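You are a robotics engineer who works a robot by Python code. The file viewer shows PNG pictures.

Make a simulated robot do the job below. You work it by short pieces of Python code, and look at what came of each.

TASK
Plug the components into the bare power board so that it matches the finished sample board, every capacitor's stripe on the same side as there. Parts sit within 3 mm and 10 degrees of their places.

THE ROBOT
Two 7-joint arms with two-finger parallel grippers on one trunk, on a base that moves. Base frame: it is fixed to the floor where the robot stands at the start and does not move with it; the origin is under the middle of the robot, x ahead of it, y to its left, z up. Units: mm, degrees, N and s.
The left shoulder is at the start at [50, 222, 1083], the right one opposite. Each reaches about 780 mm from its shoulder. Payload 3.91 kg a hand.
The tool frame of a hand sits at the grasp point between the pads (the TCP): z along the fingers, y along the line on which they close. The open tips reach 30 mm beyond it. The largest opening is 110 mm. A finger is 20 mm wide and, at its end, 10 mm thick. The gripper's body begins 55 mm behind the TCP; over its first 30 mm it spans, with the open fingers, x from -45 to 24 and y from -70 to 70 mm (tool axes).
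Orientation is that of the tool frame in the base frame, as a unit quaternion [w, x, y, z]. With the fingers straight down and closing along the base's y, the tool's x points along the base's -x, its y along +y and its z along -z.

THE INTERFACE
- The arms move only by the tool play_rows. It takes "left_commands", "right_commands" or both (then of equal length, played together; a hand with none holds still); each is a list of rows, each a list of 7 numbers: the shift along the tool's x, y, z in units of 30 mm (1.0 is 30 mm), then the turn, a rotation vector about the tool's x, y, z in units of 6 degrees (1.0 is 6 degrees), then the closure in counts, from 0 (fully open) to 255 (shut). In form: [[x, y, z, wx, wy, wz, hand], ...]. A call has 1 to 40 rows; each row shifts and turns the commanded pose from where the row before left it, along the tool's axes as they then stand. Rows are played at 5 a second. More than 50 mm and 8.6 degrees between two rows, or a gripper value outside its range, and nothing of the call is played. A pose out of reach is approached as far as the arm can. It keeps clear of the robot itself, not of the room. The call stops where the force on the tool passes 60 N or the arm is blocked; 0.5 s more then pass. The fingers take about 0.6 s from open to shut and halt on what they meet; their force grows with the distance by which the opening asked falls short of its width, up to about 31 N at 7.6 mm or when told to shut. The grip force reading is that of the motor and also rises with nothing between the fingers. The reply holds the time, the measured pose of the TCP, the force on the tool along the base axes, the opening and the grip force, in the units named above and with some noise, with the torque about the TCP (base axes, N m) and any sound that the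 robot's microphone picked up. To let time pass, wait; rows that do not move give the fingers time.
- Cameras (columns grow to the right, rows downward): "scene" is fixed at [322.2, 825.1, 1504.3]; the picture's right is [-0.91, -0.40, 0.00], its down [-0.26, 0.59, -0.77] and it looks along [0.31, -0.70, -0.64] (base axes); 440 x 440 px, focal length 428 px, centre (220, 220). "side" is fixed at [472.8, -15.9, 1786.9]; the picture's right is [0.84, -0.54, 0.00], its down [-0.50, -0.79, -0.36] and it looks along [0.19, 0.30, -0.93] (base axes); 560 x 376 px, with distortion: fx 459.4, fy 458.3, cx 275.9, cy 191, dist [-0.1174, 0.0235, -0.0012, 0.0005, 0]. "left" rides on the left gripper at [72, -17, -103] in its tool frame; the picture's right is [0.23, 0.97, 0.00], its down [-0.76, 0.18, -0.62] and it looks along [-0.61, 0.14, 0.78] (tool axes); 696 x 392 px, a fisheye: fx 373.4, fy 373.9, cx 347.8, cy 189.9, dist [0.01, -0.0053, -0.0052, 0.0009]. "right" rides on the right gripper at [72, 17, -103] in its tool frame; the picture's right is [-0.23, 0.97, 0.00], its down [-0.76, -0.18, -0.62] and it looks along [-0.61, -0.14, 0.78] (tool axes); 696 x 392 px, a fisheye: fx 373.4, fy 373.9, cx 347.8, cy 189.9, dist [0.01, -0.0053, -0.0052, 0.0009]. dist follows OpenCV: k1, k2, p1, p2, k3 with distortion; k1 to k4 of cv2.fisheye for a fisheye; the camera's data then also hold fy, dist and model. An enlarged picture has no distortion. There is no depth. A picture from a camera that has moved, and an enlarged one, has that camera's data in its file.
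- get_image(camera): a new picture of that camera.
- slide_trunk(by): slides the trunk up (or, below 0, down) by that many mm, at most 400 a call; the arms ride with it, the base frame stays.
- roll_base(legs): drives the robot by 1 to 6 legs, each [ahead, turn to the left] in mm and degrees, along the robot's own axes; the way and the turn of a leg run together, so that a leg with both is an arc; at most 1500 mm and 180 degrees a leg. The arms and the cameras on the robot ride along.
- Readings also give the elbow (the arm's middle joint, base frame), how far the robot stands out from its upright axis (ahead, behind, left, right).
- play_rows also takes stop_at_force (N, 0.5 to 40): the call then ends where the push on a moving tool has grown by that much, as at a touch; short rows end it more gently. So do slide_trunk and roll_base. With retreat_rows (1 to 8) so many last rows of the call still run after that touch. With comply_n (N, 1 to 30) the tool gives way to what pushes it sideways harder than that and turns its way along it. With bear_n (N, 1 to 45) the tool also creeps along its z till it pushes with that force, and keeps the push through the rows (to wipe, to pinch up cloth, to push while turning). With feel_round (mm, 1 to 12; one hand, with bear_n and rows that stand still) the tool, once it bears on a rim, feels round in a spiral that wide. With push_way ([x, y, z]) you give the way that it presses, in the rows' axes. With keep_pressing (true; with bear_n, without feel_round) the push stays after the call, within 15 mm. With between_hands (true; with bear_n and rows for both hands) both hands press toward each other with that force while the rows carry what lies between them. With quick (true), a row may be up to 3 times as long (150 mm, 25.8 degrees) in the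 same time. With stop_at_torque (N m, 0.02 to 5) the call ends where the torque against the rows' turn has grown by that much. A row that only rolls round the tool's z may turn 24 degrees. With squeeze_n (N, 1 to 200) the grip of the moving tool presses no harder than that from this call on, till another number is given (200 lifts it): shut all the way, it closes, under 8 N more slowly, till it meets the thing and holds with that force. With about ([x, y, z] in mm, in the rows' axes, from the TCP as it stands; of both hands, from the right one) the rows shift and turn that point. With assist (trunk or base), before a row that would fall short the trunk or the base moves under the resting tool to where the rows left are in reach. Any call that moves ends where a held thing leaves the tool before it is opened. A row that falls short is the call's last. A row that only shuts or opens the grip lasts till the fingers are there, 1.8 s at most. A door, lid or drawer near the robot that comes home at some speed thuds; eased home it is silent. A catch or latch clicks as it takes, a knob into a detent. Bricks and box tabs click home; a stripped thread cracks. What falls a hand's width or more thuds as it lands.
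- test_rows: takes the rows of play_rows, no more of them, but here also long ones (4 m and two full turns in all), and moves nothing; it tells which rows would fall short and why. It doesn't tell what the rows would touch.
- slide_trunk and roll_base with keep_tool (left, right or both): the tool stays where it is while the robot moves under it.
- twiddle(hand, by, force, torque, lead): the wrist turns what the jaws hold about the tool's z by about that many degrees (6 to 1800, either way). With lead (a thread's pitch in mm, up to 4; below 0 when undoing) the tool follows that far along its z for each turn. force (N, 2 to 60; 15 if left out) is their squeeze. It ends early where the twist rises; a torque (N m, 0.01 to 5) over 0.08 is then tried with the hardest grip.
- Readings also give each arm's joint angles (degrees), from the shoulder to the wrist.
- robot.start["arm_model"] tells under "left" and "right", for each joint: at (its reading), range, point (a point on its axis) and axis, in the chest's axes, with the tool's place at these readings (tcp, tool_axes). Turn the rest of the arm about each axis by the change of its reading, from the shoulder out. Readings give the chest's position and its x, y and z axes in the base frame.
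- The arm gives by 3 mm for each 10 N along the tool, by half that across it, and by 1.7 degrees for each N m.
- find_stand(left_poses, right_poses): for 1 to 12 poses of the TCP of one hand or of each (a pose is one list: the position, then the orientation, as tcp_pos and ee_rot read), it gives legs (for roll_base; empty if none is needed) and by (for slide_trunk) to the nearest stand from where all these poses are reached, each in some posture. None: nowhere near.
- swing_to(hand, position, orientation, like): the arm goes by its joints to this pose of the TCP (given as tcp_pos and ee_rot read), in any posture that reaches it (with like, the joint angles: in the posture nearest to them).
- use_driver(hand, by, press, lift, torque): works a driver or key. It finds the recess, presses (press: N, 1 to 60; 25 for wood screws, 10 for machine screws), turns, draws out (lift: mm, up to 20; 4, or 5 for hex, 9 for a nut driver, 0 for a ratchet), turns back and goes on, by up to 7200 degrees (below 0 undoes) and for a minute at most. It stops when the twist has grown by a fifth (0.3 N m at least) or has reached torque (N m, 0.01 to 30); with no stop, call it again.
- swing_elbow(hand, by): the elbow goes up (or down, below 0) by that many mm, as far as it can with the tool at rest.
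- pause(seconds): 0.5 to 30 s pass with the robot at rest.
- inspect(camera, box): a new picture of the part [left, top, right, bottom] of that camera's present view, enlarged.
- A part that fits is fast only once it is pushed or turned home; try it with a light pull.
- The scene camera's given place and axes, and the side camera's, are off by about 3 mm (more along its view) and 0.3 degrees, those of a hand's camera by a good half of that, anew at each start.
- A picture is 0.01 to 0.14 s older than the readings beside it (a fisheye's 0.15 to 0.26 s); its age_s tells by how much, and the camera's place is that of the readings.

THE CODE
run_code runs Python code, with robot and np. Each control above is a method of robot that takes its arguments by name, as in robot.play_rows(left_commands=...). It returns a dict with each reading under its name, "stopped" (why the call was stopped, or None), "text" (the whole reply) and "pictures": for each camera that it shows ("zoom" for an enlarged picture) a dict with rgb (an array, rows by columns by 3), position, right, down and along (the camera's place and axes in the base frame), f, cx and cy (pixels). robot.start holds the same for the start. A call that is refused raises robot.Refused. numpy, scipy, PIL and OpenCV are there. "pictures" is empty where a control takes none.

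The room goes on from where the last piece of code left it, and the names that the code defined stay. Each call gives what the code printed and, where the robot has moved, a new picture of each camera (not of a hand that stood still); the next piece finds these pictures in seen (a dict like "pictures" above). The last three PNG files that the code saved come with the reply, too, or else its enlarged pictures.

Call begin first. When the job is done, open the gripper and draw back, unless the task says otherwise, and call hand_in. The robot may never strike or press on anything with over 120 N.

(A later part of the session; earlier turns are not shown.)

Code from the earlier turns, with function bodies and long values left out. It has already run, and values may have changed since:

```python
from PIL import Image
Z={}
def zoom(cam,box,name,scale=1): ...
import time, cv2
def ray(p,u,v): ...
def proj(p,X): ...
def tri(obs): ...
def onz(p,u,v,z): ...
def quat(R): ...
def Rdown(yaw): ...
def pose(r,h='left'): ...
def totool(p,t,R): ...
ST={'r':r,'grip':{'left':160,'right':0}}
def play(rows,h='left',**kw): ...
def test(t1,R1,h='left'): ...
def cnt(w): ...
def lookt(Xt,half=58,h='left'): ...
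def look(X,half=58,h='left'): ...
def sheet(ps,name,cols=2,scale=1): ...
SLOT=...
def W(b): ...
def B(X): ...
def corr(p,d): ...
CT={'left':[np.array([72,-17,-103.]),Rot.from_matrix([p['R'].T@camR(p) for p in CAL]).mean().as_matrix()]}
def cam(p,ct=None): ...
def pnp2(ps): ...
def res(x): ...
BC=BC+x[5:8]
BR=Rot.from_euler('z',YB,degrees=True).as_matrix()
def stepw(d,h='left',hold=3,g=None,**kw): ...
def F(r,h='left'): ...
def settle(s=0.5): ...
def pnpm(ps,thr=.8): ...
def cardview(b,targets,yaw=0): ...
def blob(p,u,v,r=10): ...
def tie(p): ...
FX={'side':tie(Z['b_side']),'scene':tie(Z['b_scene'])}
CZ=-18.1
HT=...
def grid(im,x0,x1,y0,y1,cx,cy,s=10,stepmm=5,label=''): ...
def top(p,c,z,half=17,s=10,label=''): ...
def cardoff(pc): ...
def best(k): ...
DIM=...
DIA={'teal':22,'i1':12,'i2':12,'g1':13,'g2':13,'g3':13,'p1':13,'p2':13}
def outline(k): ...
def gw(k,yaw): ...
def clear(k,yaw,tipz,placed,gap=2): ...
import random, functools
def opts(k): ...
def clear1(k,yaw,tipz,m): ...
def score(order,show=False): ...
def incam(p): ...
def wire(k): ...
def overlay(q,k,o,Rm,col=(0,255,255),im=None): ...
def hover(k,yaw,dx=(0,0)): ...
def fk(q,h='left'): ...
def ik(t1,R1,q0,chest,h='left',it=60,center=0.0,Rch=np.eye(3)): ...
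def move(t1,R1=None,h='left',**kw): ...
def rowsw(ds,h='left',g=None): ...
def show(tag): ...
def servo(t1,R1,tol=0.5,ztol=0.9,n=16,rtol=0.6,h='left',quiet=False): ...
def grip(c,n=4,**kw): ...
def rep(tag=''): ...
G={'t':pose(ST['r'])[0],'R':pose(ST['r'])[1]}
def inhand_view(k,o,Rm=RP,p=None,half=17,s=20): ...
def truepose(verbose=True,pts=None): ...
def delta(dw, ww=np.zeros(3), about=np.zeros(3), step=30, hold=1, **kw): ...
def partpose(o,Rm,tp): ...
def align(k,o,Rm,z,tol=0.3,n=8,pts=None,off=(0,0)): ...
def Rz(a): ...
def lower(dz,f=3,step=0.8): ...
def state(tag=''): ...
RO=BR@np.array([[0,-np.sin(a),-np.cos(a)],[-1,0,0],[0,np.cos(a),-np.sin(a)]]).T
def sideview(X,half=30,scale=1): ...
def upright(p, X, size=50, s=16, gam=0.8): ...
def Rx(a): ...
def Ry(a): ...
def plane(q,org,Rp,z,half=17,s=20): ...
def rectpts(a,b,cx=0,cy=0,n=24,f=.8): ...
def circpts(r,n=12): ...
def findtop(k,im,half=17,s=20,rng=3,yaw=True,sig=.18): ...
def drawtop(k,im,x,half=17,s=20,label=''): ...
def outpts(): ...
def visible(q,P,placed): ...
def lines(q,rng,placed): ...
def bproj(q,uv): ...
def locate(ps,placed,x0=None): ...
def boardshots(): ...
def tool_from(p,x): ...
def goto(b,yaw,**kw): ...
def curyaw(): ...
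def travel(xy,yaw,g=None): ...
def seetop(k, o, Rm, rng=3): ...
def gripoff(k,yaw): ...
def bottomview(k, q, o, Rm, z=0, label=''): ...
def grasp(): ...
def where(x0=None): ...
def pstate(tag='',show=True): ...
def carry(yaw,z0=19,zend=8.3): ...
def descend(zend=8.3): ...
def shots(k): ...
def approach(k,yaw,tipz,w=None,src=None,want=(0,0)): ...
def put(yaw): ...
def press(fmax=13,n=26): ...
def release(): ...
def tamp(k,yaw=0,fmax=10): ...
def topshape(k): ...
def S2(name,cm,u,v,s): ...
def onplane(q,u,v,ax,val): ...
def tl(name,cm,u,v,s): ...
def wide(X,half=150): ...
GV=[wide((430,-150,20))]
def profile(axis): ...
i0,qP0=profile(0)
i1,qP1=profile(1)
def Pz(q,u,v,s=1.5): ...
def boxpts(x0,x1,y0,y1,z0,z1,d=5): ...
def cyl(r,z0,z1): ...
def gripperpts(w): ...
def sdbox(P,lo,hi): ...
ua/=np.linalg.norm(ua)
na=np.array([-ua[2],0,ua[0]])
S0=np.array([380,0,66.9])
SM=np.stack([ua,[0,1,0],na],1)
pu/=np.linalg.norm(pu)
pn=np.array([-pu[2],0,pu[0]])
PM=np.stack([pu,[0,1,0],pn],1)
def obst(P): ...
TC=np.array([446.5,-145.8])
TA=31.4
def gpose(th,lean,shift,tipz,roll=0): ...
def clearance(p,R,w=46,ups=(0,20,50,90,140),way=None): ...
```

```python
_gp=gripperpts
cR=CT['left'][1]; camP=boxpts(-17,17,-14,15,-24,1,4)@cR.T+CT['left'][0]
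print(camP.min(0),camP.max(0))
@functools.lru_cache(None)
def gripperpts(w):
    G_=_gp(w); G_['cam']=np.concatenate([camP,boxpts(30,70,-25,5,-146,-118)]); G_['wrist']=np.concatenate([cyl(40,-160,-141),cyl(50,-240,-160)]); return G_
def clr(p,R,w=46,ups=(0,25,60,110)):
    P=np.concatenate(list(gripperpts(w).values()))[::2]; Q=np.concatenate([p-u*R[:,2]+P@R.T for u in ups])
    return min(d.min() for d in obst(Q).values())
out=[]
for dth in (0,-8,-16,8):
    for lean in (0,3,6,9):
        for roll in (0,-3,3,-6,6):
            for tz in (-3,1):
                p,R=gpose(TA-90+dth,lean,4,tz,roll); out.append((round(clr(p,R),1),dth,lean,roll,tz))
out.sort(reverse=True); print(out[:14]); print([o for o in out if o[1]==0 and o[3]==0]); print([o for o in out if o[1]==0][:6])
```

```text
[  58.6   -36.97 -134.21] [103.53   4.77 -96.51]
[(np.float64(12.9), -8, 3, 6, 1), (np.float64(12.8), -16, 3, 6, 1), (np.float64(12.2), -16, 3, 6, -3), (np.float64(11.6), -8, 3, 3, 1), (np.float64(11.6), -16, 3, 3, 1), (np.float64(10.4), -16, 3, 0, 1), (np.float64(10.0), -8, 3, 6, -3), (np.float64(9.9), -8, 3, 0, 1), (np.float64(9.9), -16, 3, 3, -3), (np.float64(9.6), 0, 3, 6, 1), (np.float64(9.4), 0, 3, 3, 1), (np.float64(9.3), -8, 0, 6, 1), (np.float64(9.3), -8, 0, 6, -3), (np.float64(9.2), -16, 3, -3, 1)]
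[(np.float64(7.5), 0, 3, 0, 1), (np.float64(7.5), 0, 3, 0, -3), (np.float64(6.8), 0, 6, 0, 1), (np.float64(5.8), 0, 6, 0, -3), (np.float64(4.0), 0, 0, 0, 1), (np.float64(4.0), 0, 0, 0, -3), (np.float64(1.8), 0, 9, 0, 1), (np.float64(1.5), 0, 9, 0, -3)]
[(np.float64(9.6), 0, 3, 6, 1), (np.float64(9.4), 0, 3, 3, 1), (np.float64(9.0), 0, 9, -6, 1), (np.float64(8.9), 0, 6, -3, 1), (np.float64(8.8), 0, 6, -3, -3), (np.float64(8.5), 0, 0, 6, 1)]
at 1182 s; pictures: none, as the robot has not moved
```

```python
GPAR=dict(th=TA-90-7,lean=4,shift=4,tipz=0,roll=2)
pG,RG=gpose(**GPAR); print(pG,clearance(pG,RG))
goto((60,0,190),-60); ST['yaw']=-60
move(W((0,-260,320)),RO,h='right')
ps=[[*map(float,W(pG-u*RG[:,2])),*map(float,quat(BR@RG))] for u in (0,130)]
print(robot.find_stand(left_poses=ps)['text'])
r=ST['r']; print(r['text'])
for bx,hd,cz in ((300,-30,1212),(300,-40,1212),(300,-45,1212),(320,-35,1212),(300,-40,1150),(280,-50,1212)):
    Rc=Rz(hd); s=''
    for u in (0,130):
        q,e,m,el=ik(W(pG-u*RG[:,2]),BR@RG,[75,50,-90,60,85,-75,0],np.array([bx,0,cz]),center=25,Rch=Rc); s+=' | %s e%.0f m%.0f el %s'%(np.round(q).astype(int),e,m,B(el).round())
    print(bx,hd,cz,s)
```

```text
[ 444.93 -140.22   29.64] {'poster': (12.4, 'box', 0), 'stand': (21.1, 'fing', 0), 'wall': (38.4, 'body', 140), 'sample': (7.1, 'cam', 0), 'table': (21.7, 'fing', 0)}
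legs: [[75.0, 0.0], [0.0, -60.0]]
by: -300.0
t: 1184.7
left_tcp_pos: [597.7, 274.7, 1015.2]
left_ee_rot: [0.003, 0.416, 0.909, 0.0]
left_wrist_force: [0.9, -0.6, 0.4]
left_ft_torque: [0.0, 0.0, -0.03]
left_width: 46.0
left_grip_force: 0.2
left_joint angles: [76.3, 72.4, -76.2, 128.2, 87.0, -92.9, 6.0]
left_elbow: [417.8, 497.8, 1192.7]
right_tcp_pos: [587.8, 5.4, 1146.0]
right_ee_rot: [-0.295, 0.683, -0.566, -0.355]
right_wrist_force: [0.0, -1.4, -0.2]
right_ft_torque: [0.02, 0.03, 0.01]
right_width: 110.0
right_grip_force: 0.1
right_joint angles: [113.9, 44.0, -108.1, 122.2, -36.5, 34.8, 130.0]
right_elbow: [520.9, -415.4, 1297.2]
right joints allow a turn about the tool's z of: [100.0, -330.0]
trunk travel left (down, up): [-455.0, 27.0]
robot x, y, heading: [258.3, 0.2, -0.1]
stands out: [409.0, 293.0, 564.0, 481.0]
chest position: [259.8, -0.2, 1213.9]
chest axes: [[1.0, -0.0017, 0.0001], [0.0017, 1.0, -0.0001], [-0.0001, 0.0001, 1.0]]
300 -30 1212  | [ 67  49 -83  32  96 -71 -45] e0 m30 el [184. -42. 307.] | [ 86  60 -92  48  96 -83 -37] e0 m32 el [185.   5. 374.]
300 -40 1212  | [ 60  69 -83  47 101 -66 -41] e0 m45 el [198. -23. 326.] | [ 81  79 -87  59  95 -82 -35] e0 m33 el [189.  14. 375.]
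300 -45 1212  | [ 56  78 -84  52 107 -62 -41] e0 m50 el [203. -26. 340.] | [ 76  88 -83  63  97 -81 -36] e0 m34 el [189.  13. 381.]
320 -35 1212  | [ 63  66 -84  52  97 -66 -36] e0 m49 el [205.  -4. 324.] | [ 83  75 -89  64  95 -82 -32] e0 m33 el [198.  31. 375.]
300 -40 1150  | [ 70  75 -85  55  98 -73 -37] e0 m42 el [195.  -2. 292.] | [ 95  80 -92  60  93 -92 -35] e0 m23 el [189.  15. 330.]
280 -50 1212  | [ 51  80 -84  44 114 -62 -48] e0 m42 el [195. -53. 342.] | [ 72  91 -82  57 100 -81 -41] e0 m34 el [180.  -9. 385.]
at 1185 s; pictures: scene, right, left, side
```

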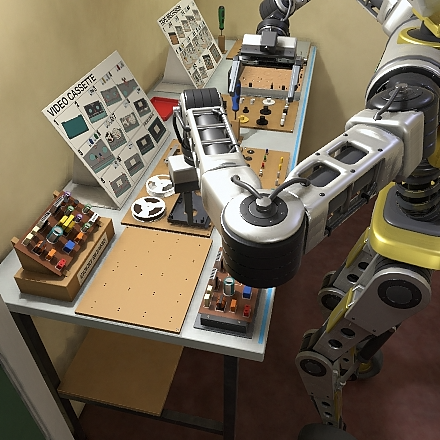

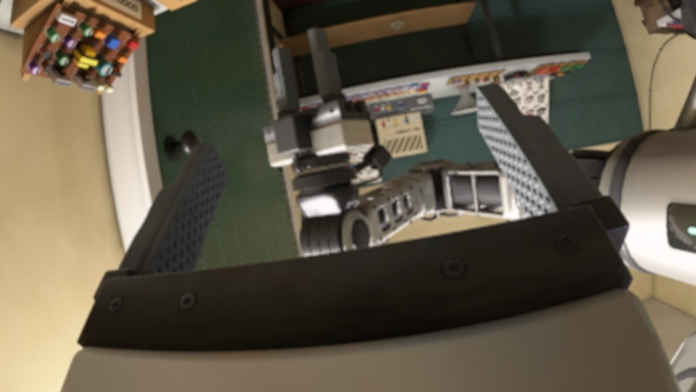

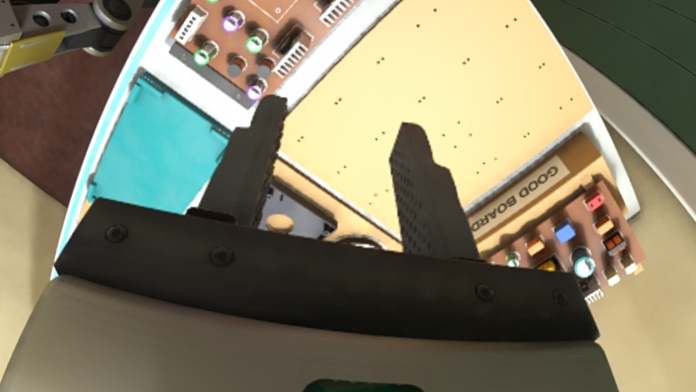

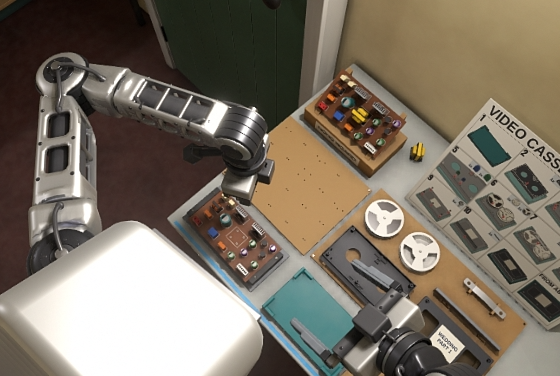

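```python
p=zoom('scene',[280,150,440,400],'legs',2); q=corr(p,FX['scene'])
im=np.array(Image.fromarray(p['rgb']).resize((880,880),Image.LANCZOS))
for y,col in((170,(0,255,255)),):
    for x in range(260,480,40):
        uv=proj(q,np.array([[x,y,400],[x,y,1000.]]))*2; cv2.line(im,*[tuple(map(int,a)) for a in uv],col,1); cv2.putText(im,str(x-260),tuple(map(int,uv[1])),0,.45,col)
    for z in (500,600,700,765,802,900):
        uv=proj(q,np.array([[240,y,z],[480.,y,z]]))*2; cv2.line(im,*[tuple(map(int,a)) for a in uv],(255,0,0) if z in(765,802) else col,1); cv2.putText(im,str(z),tuple(map(int,uv[1])),0,.45,col)
Image.fromarray(im).save('legs.png')
for a,hd in ((40,-40),(20,-50),(0,-60),(30,-45)):
    print(a,hd,[B(np.array([260+a,0,800])+Rz(hd)@np.array([x,y,0.]))[:2].round() for x,y in((60,170),(100,170),(130,170))],'table edge -84')
```

```text
legs 1.76 times; it has an f, cx and cy of its own (440, 440, 3)
40 -40 [array([-115., -152.]), array([ -90., -183.]), array([ -71., -206.])] table edge -84
20 -50 [array([-127., -178.]), array([-107., -213.]), array([ -93., -239.])] table edge -84
0 -60 [array([-144., -206.]), array([-131., -244.]), array([-121., -272.])] table edge -84
30 -45 [array([-120., -165.]), array([ -98., -198.]), array([ -81., -223.])] table edge -84
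at 1185 s; pictures: legs.png
```

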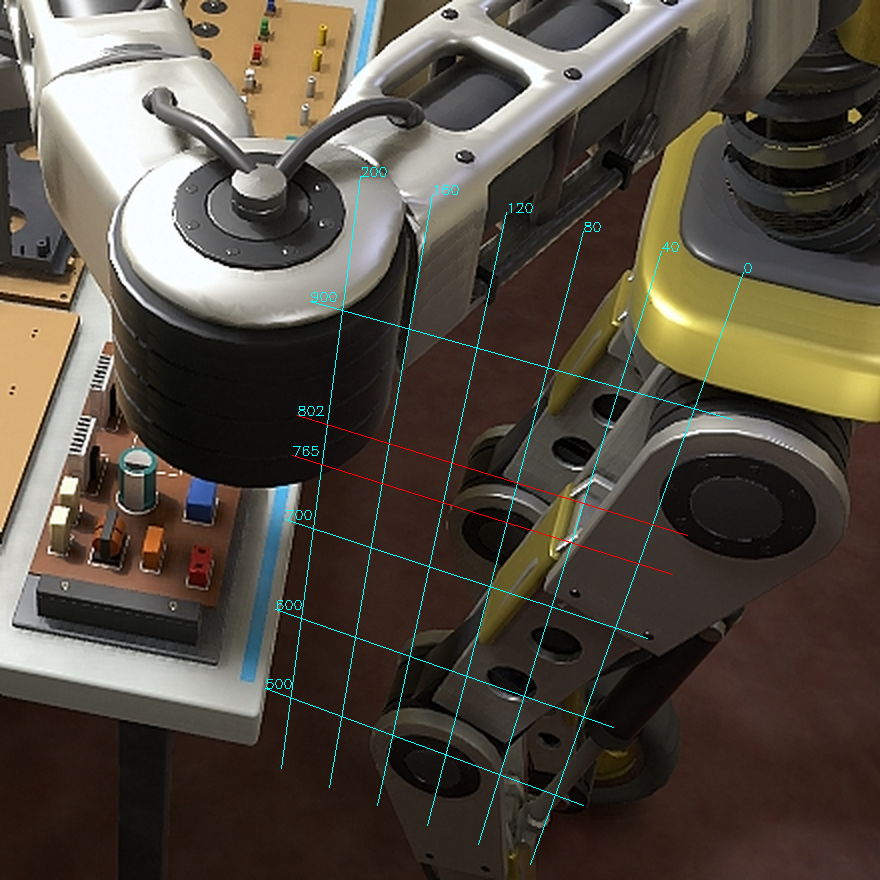

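```python
r=robot.roll_base(legs=[[15,0],[0,-35]]); ST['r']=r; print(r['stopped'],r['robot x, y, heading'],r['left_tcp_pos'],r['chest position'])
zoom('scene',[230,170,420,400],'legs',2)
```

```text
None [276.2, 1.7, -35.6] [709.3, 26.3, 1015.5] [274.5, -0.9, 1213.3]
legs 1.91 times; it has an f, cx and cy of its own (440, 440, 3)
at 1187 s; pictures: scene, right, left, side, legs.png
```

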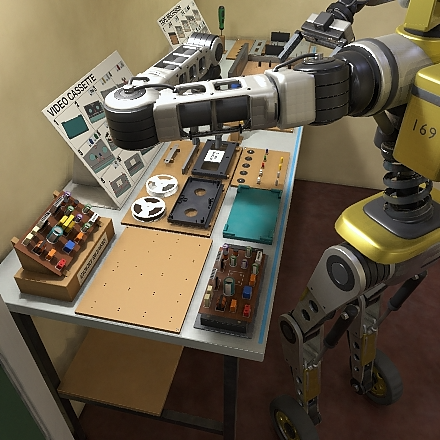

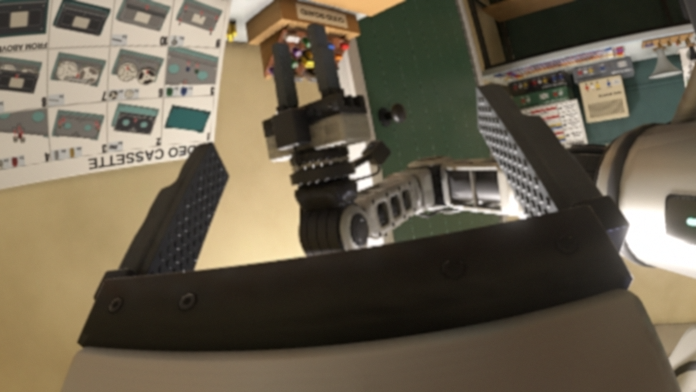

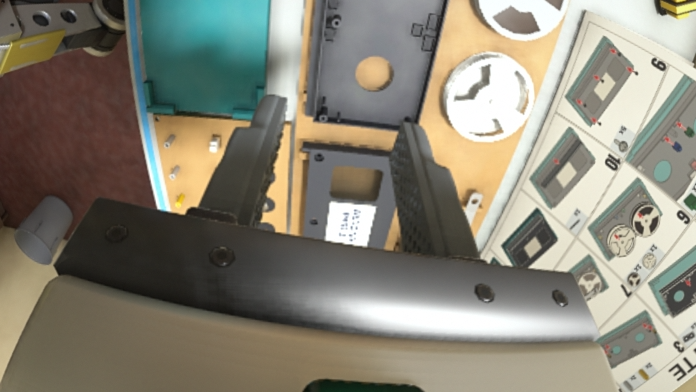

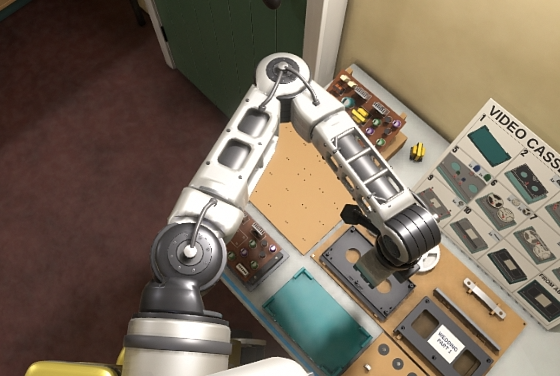

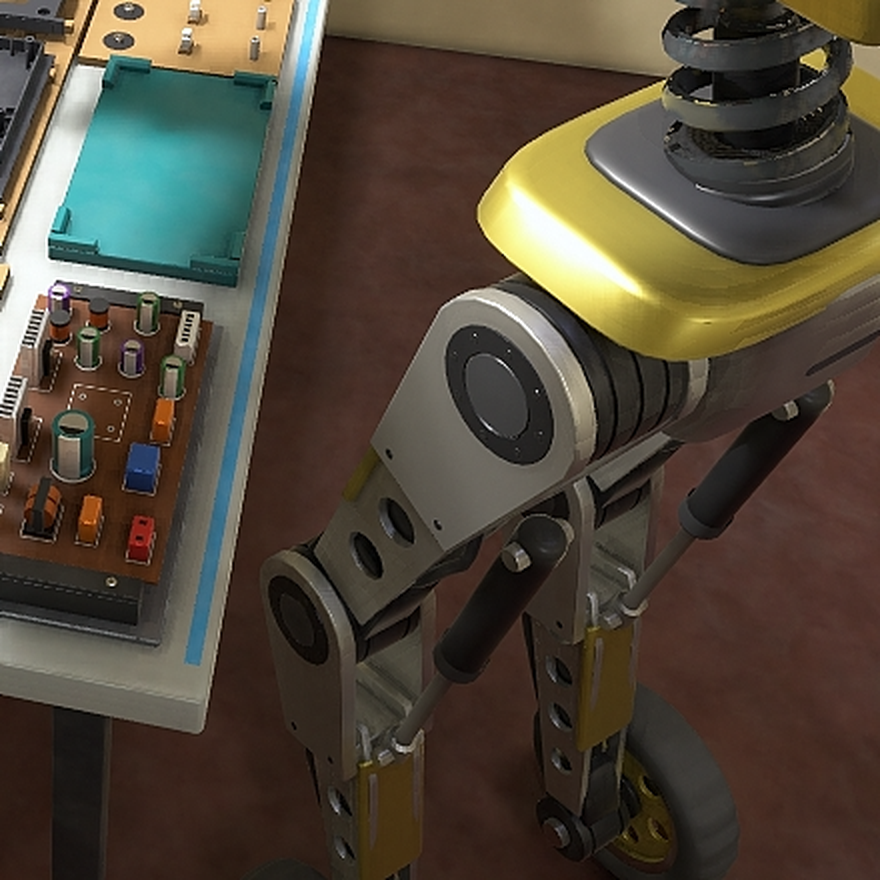

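```python
r=robot.roll_base(legs=[[28,0],[0,-9]]); ST['r']=r; print(r['stopped'],r['robot x, y, heading'],r['left_tcp_pos'],r['chest position'])
RGw=BR@RG
t1=W((250,-100,190)); print(test(t1,RGw)); move(t1,RGw)
pre=pG-135*RG[:,2]; print(pre,clearance(pre,RG,ups=(0,)),[clearance(np.array([250,-100,190])*(1-s)+s*pre,RG,ups=(0,)) for s in (.6,.8)])
print(test(W(pre),RGw))
```

```text
None [297.3, -18.5, -44.6] [730.3, -58.2, 1015.9] [297.4, -16.5, 1213.5]
every row is in reach
[ 445.33 -129.7   164.23] {'poster': (34.5, 'box', 0), 'wall': (38.4, 'body', 0), 'sample': (49.7, 'fing', 0)} [{'poster': (83.8, 'fing', 0), 'sample': (38.2, 'fing', 0)}, {'poster': (58.6, 'box', 0), 'wall': (77.5, 'body', 0), 'sample': (39.1, 'fing', 0)}]
every row is in reach
at 1191 s; pictures: scene, right, left, side
```

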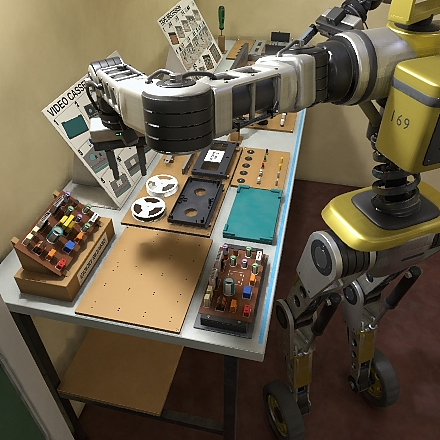

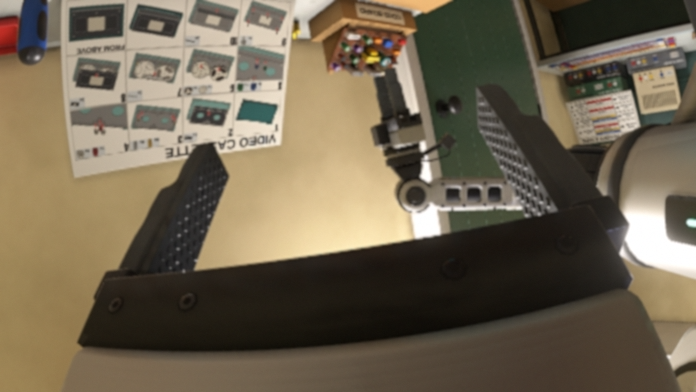

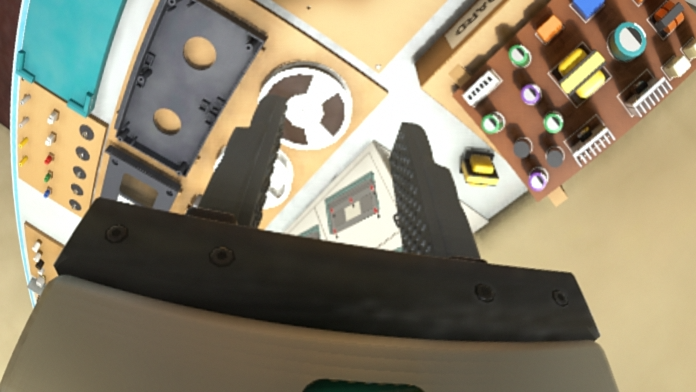

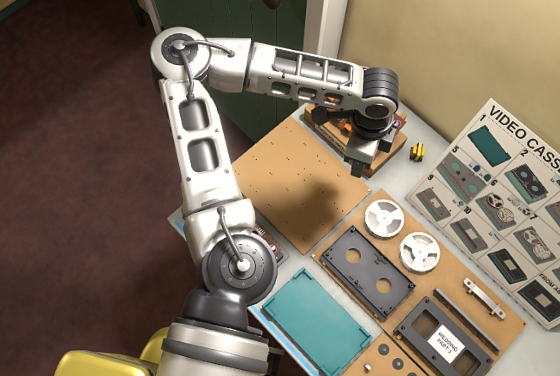

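```python
def Twire(c,ang,zb=-18,H=28):
    L=[]; M=Rz(ang-90)
    def box(a,b,z0,z1):
        for z in (z0,z1): L.append(np.array([[-a,-b,z],[-a,b,z],[a,b,z],[a,-b,z],[-a,-b,z]]))
    box(15,17,0,0); box(5.5,17,H,H)
    return [np.array([*c,zb])+l@M.T for l in L]
def draw(q,Ls,col=(0,255,255)):
    im=q['rgb'].copy()
    for l in Ls: cv2.polylines(im,[np.round(proj(q,W(l))*16).astype(np.int32)],False,col,1,cv2.LINE_AA,4)
    return im
ENV=[np.array([[343,-197,-24],[495,-197,239.]]),np.array([[320,-110,26],[440,-110,26.],[440,-110,-24]]),np.array([[338.5,-95,35],[421.5,-95,98.],[421.5,95,98]])]
settle(); qa=wide((400,-140,0),90)
move(W(pre),RGw,step=15); settle(); print(ST['r']['left_joint angles'],B(ST['r']['left_elbow']))
qb=wide((*TC,0),70)
sheet([draw(qa,Twire(TC,TA)+ENV),draw(qb,Twire(TC,TA)+ENV)],'h',2,1.2)
```

```text
[73.2, 88.1, -79.8, 60.5, 96.7, -82.2, -38.6] [183.13  -2.07 382.47]
at 1196 s; pictures: scene, left, side, h.png
```

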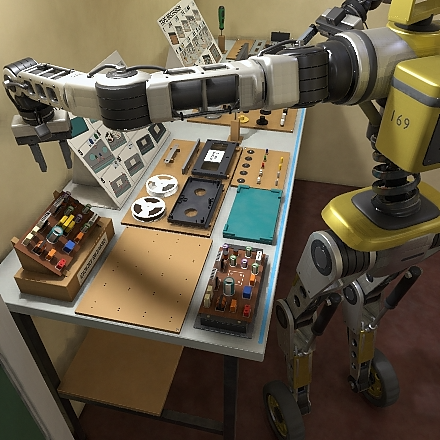

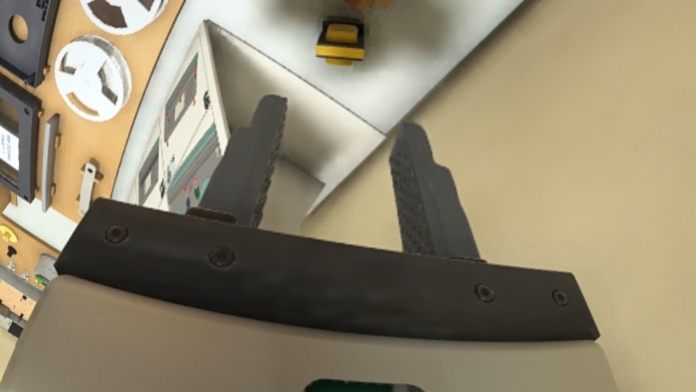

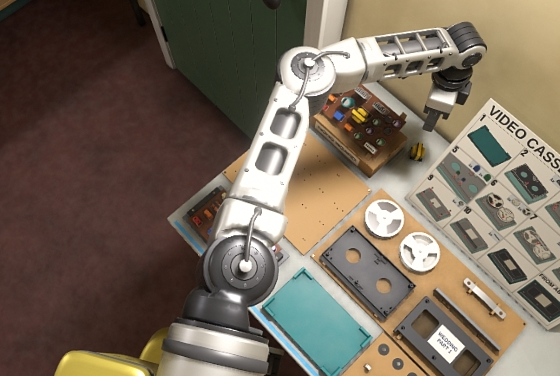

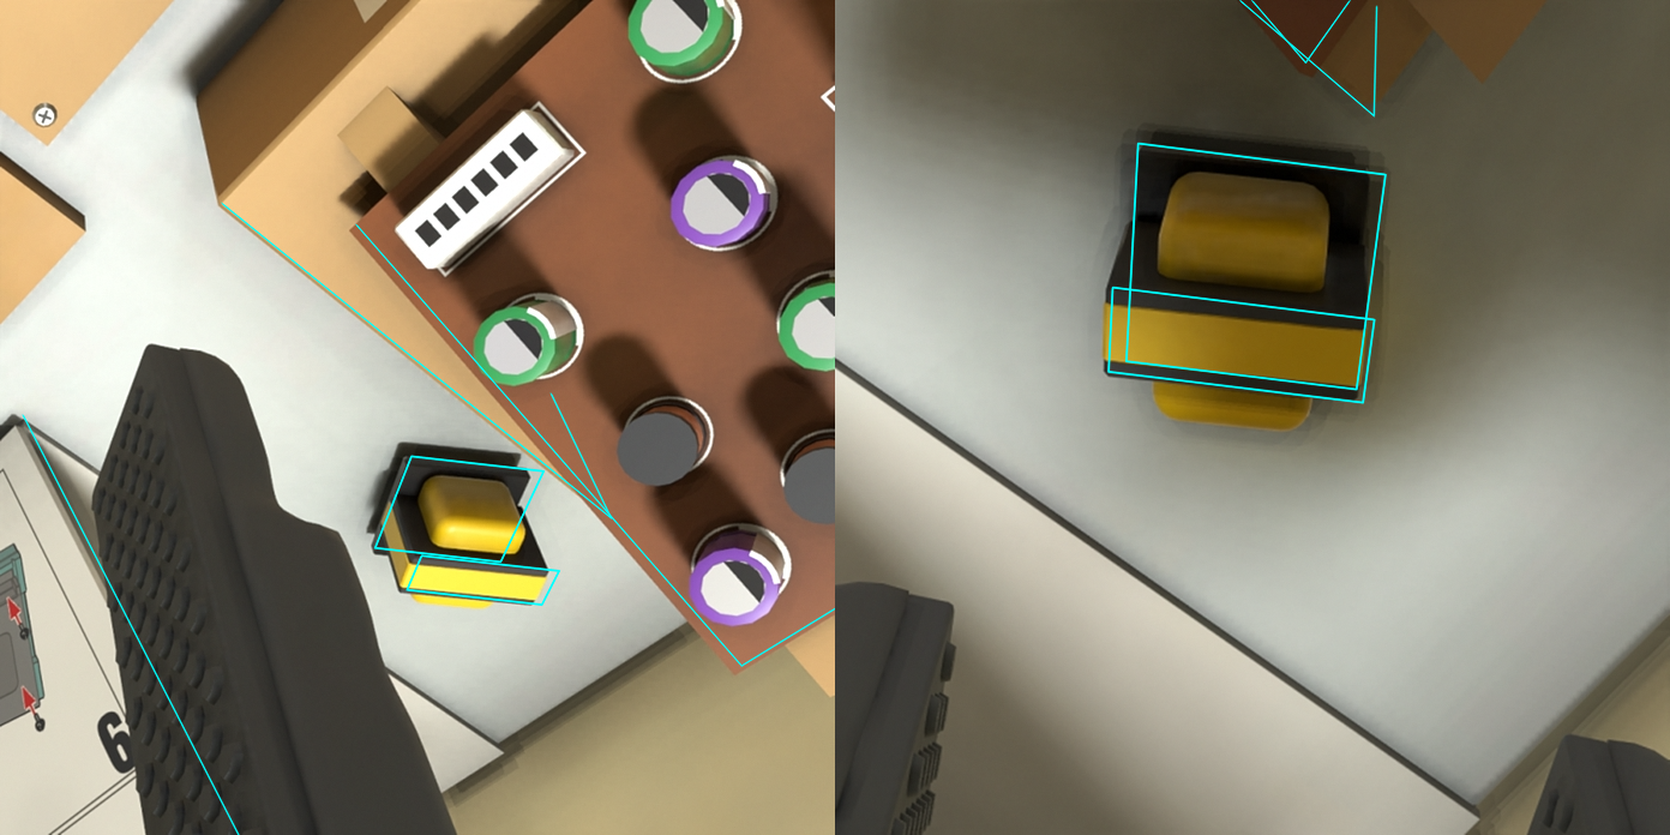

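```python
TC=TC+np.array([-0.8,-0.9]); pG,RG=gpose(**GPAR); RGw=BR@RG
print(test(W(pG),RGw))
for u in (85,35):
    r=move(W(pG-u*RG[:,2]),RGw,step=4,stop_at_force=3); settle(); rep(u)
    if r['stopped']: break
print(ST['r']['left_joint angles'],B(ST['r']['left_elbow']))
qb=wide((*TC,0),70)
pr=look(W((440,-140,110)),70,'right')
zoom('scene',[5,130,135,260],'sc',1)
sheet([draw(qb,Twire(TC,TA)+ENV),upright(pr,W((440,-140,110)),240,2.9),np.array(Image.fromarray(Z['sc']['rgb']).resize((696,696),Image.LANCZOS))],'h',3,.9)
```

```text
every row is in reach
85 tcp [ 445.94 -132.62  115.27] F [ 0.01 -0.08  0.24] T [0.04 0.02 0.03] w 46.0 gf 0.1
35 tcp [ 443.28 -138.63   64.47] F [-0.03 -0.16  0.1 ] T [0.04 0.   0.04] w 46.0 gf 0.1
[60.9, 81.2, -85.1, 54.1, 105.3, -66.6, -41.4] [192.5  -24.1  357.67]
sc 3.38 times; it has an f, cx and cy of its own (440, 440, 3)
at 1203 s; pictures: scene, left, side, sc.png, h.png
```

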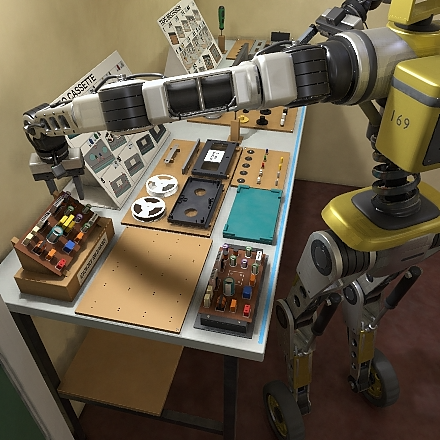

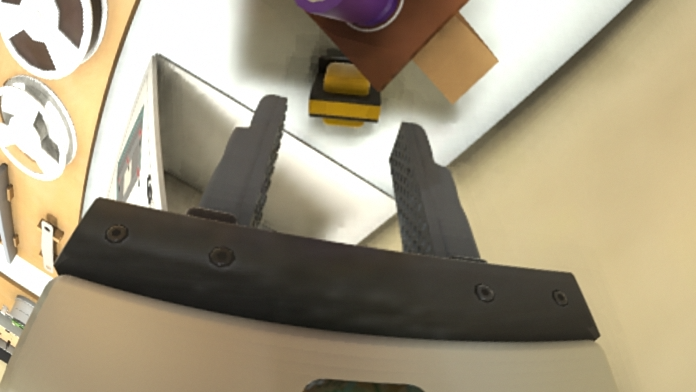

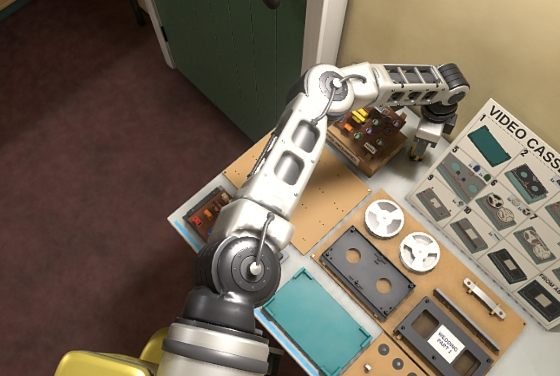

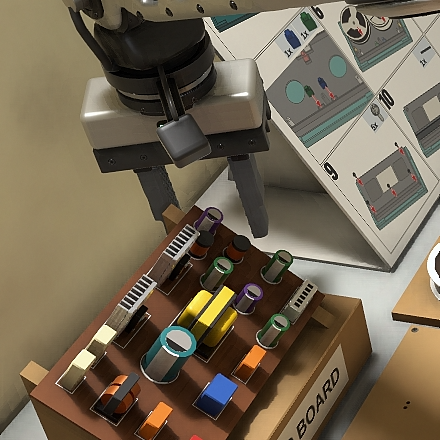

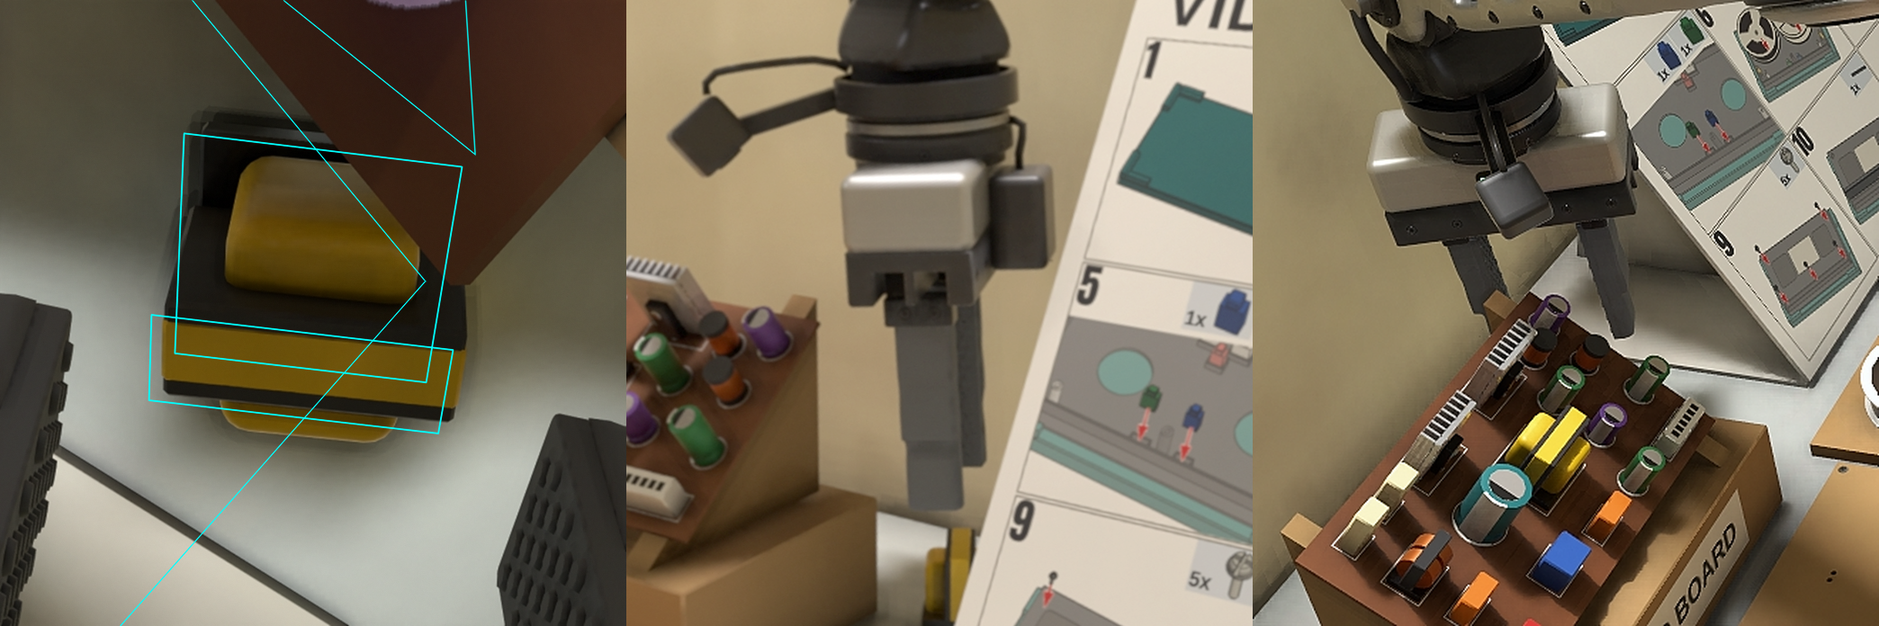

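```python
cs_=np.array([B(onz(qb,u/.9,v/.9,BC[2]+10)) for u,v in[(163,320),(465,349),(455,420),(162,392)]]); print(cs_.mean(0),cs_)
t,R=pose(ST['r']); c=cs_.mean(0); TCr=c[:2]
TC=TCr; p1,_=gpose(**dict(GPAR,tipz=1.0,shift=3))
d=W(p1)-t; print(d@BR)
r=delta(d*np.array([1,1,0])+np.array([0,0,d[2]*.55]),step=2.5,stop_at_force=3); settle(); rep()
if not r['stopped']: r=delta(np.array([0,0,d[2]*.45]),step=1.5,stop_at_force=3); settle(); rep()
qb=wide((*TC,0),70)
pr=look(W((420,-120,90)),50,'right')
sheet([draw(qb,Twire(TC,TA)),upright(pr,W((420,-120,90)),200,3.48)],'h',2,1)
```

```text
[ 446.56 -145.27   10.  ] [[ 429.73 -150.58   10.  ]
 [ 458.36 -132.21   10.  ]
 [ 463.46 -139.91   10.  ]
 [ 434.69 -158.36   10.  ]]
[  2.12  -1.97 -33.75]
 tcp [ 445.06 -142.12   45.67] F [ 0.03 -0.3  -0.47] T [0. 0. 0.] w 46.0 gf 0.0
 tcp [ 444.06 -142.03   30.77] F [-0.13  0.3  -0.09] T [ 0.04 -0.01  0.01] w 46.0 gf 0.1
at 1208 s; pictures: scene, left, side, h.png
```

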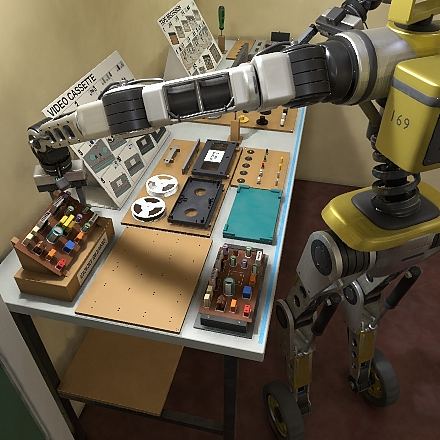

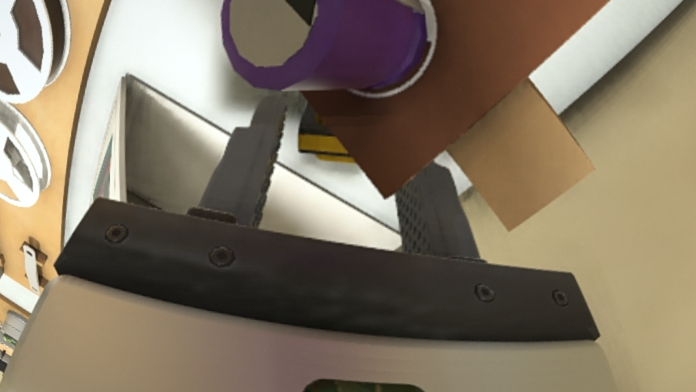

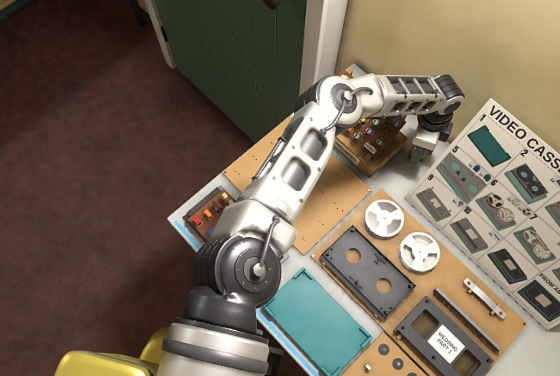

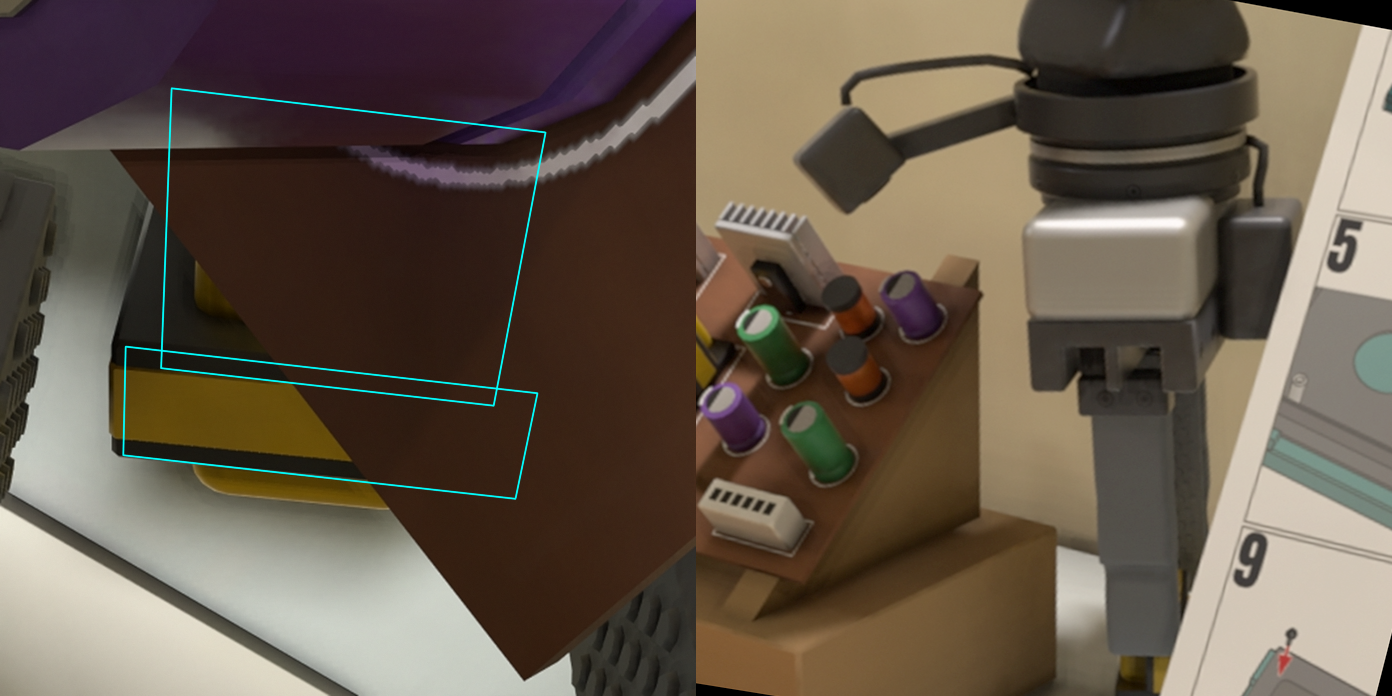

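```python
play([[0,0,0,0,0,0,cnt(w)] for w in (42,39,36.5,35,34,33,32,30)]+[[0,0,0,0,0,0,255.]]*5); rep('shut')
tG,RGa=pose(ST['r']); G.update(tG=B(tG),RG=BR.T@RGa)
if ST['r']['left_width']>28:
    up=-RGa[:,2]
    r=delta(up*15,step=2.5,stop_at_force=5); settle(); rep()
    if not r['stopped']: r=delta(up*135,step=5,stop_at_force=5); settle(); rep()
pb=lookt([4,0,35],70); sheet([pb],'h',1)
```

```text
shut tcp [ 444.06 -142.03   30.87] F [ 0.03 -0.07  0.05] T [-0.04  0.01  0.  ] w 34.2 gf 30.5
 tcp [ 444.01 -141.21   44.87] F [ 0.22 -0.2  -0.62] T [ 0.01 -0.    0.02] w 34.2 gf 31.4
 tcp [ 444.84 -132.    179.67] F [-0.21 -0.32 -0.55] T [-0.01  0.02  0.02] w 34.2 gf 30.8
at 1220 s; pictures: scene, left, side, h.png
```

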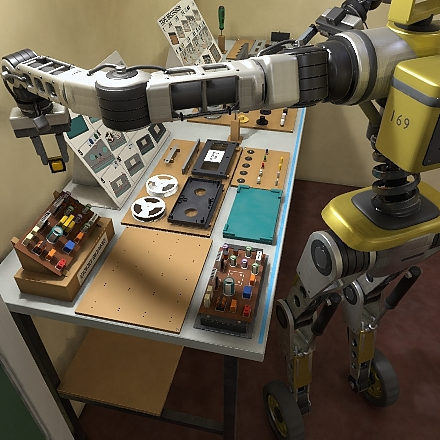

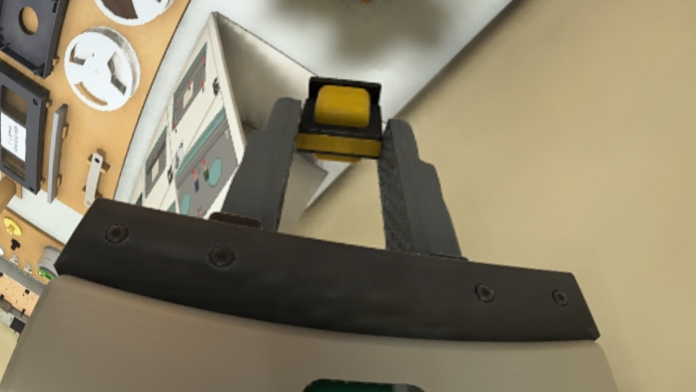

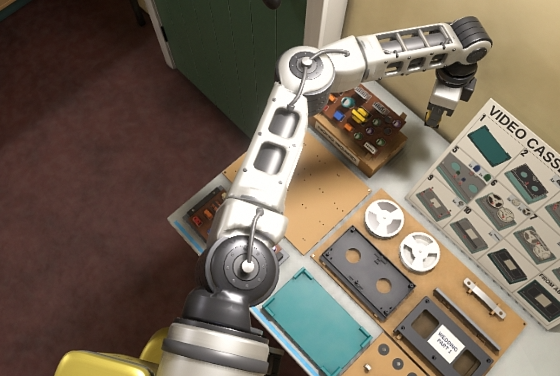

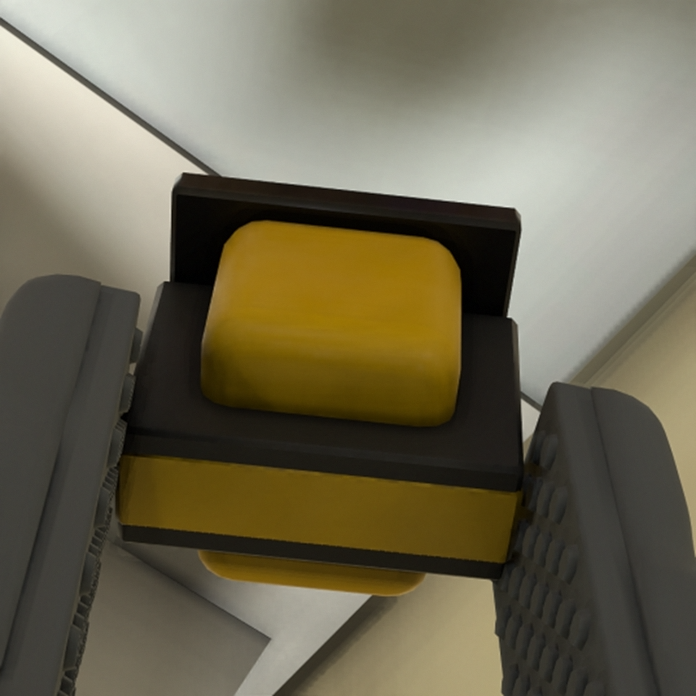

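```python
RGb=G['RG']; oT=RGb.T@(np.array([*TC,-18.])-G['tG']); print(oT)
move(W((400,-120,195)),BR@RGb,step=10); move(W((270,-70,190)),BR@RGb,step=12)
Rp=Rz(90-TA)@RGb; spot=np.array([187,27,CZ+6.])
tp_=spot-Rp@oT; print(tp_,test(W(tp_+[0,0,60]),BR@Rp))
move(W(tp_+[0,0,70]),BR@Rp,step=12,ang=4); move(W(tp_+[0,0,8]),BR@Rp,step=6); settle(); rep()
pb2=lookt([4,0,35],70)
for i in range(18):
    r=stepw([0,0,-.8])
    if F(r)[2]>1.2: break
rep('touch')
pb3=lookt([4,0,35],70); sheet([pb2,pb3],'h',2,.7)
```

```text
[-0.84  2.74 48.96]
[182.93  26.55  36.77] every row is in reach
 tcp [182.36  27.18  43.77] F [ 0.16 -0.14 -0.29] T [ 0.02 -0.02  0.02] w 34.2 gf 30.8
touch tcp [183.41  27.9   38.57] F [0.07 0.16 2.47] T [0.02 0.03 0.  ] w 34.2 gf 30.9
at 1237 s; pictures: scene, left, side, h.png
```

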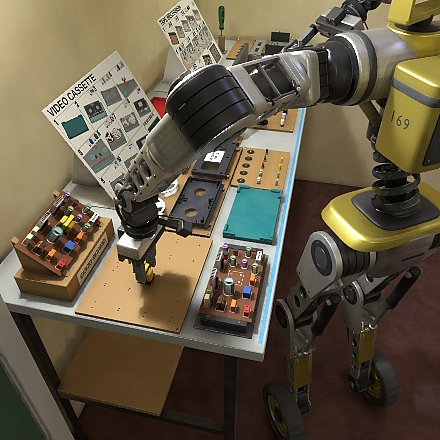

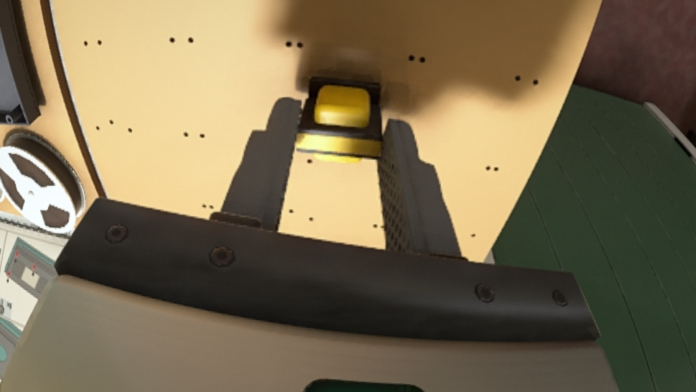

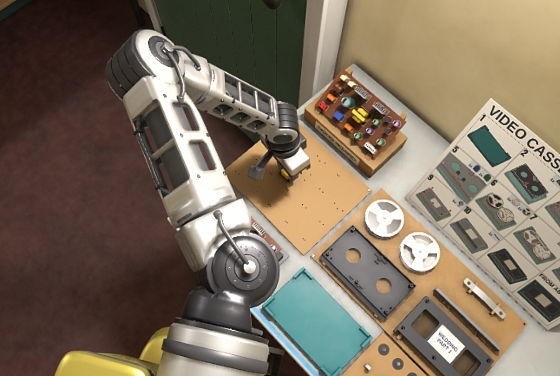

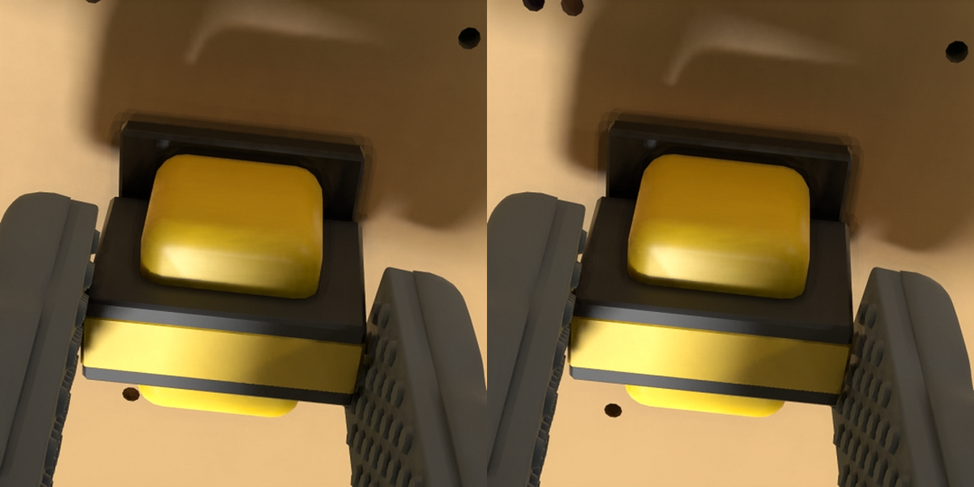

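```python
play([[0,0,0,0,0,0,cnt(w)] for w in (30,32,34,36,38,40,44,48,48,48)]); rep('open')
delta(np.array([0,0,25.]),step=4,stop_at_force=4); goto((140,-60,190),-30); ST['yaw']=-30
r=robot.roll_base(legs=[[0,9],[-28,0],[0,35.6],[-15,0]]); ST['r']=r; print(r['stopped'],r['robot x, y, heading'],r['left_tcp_pos'],r['left_joint angles'],B(r['right_tcp_pos']))
goto((165,27,95),0,g=cnt(50)); ST['yaw']=0; settle(); TV=[wide((187,27,0),60)]; TH=[cam(look(W((215,0,CZ)),70))]
goto((187,20,90),-90); ST['yaw']=-90; settle(); TV.append(wide((187,27,0),60)); print(ST['r']['left_joint angles'])
sheet([draw(q,Twire((187,27),90,CZ+6)) for q in TV],'h',2,1.2)
```

```text
open tcp [182.95  27.07  37.77] F [ 0.01 -0.11  0.95] T [-0.01  0.   -0.03] w 47.4 gf 0.0
None [260.3, -0.3, 0.0] [362.9, 450.2, 1017.3] [57.4, 146.0, -83.5, 140.8, 98.1, -61.5, 19.6] [  -2.34 -259.88  318.67]
[62.3, 56.3, -71.6, 92.1, 74.6, -85.5, -45.3]
at 1254 s; pictures: scene, right, left, side, h.png
```

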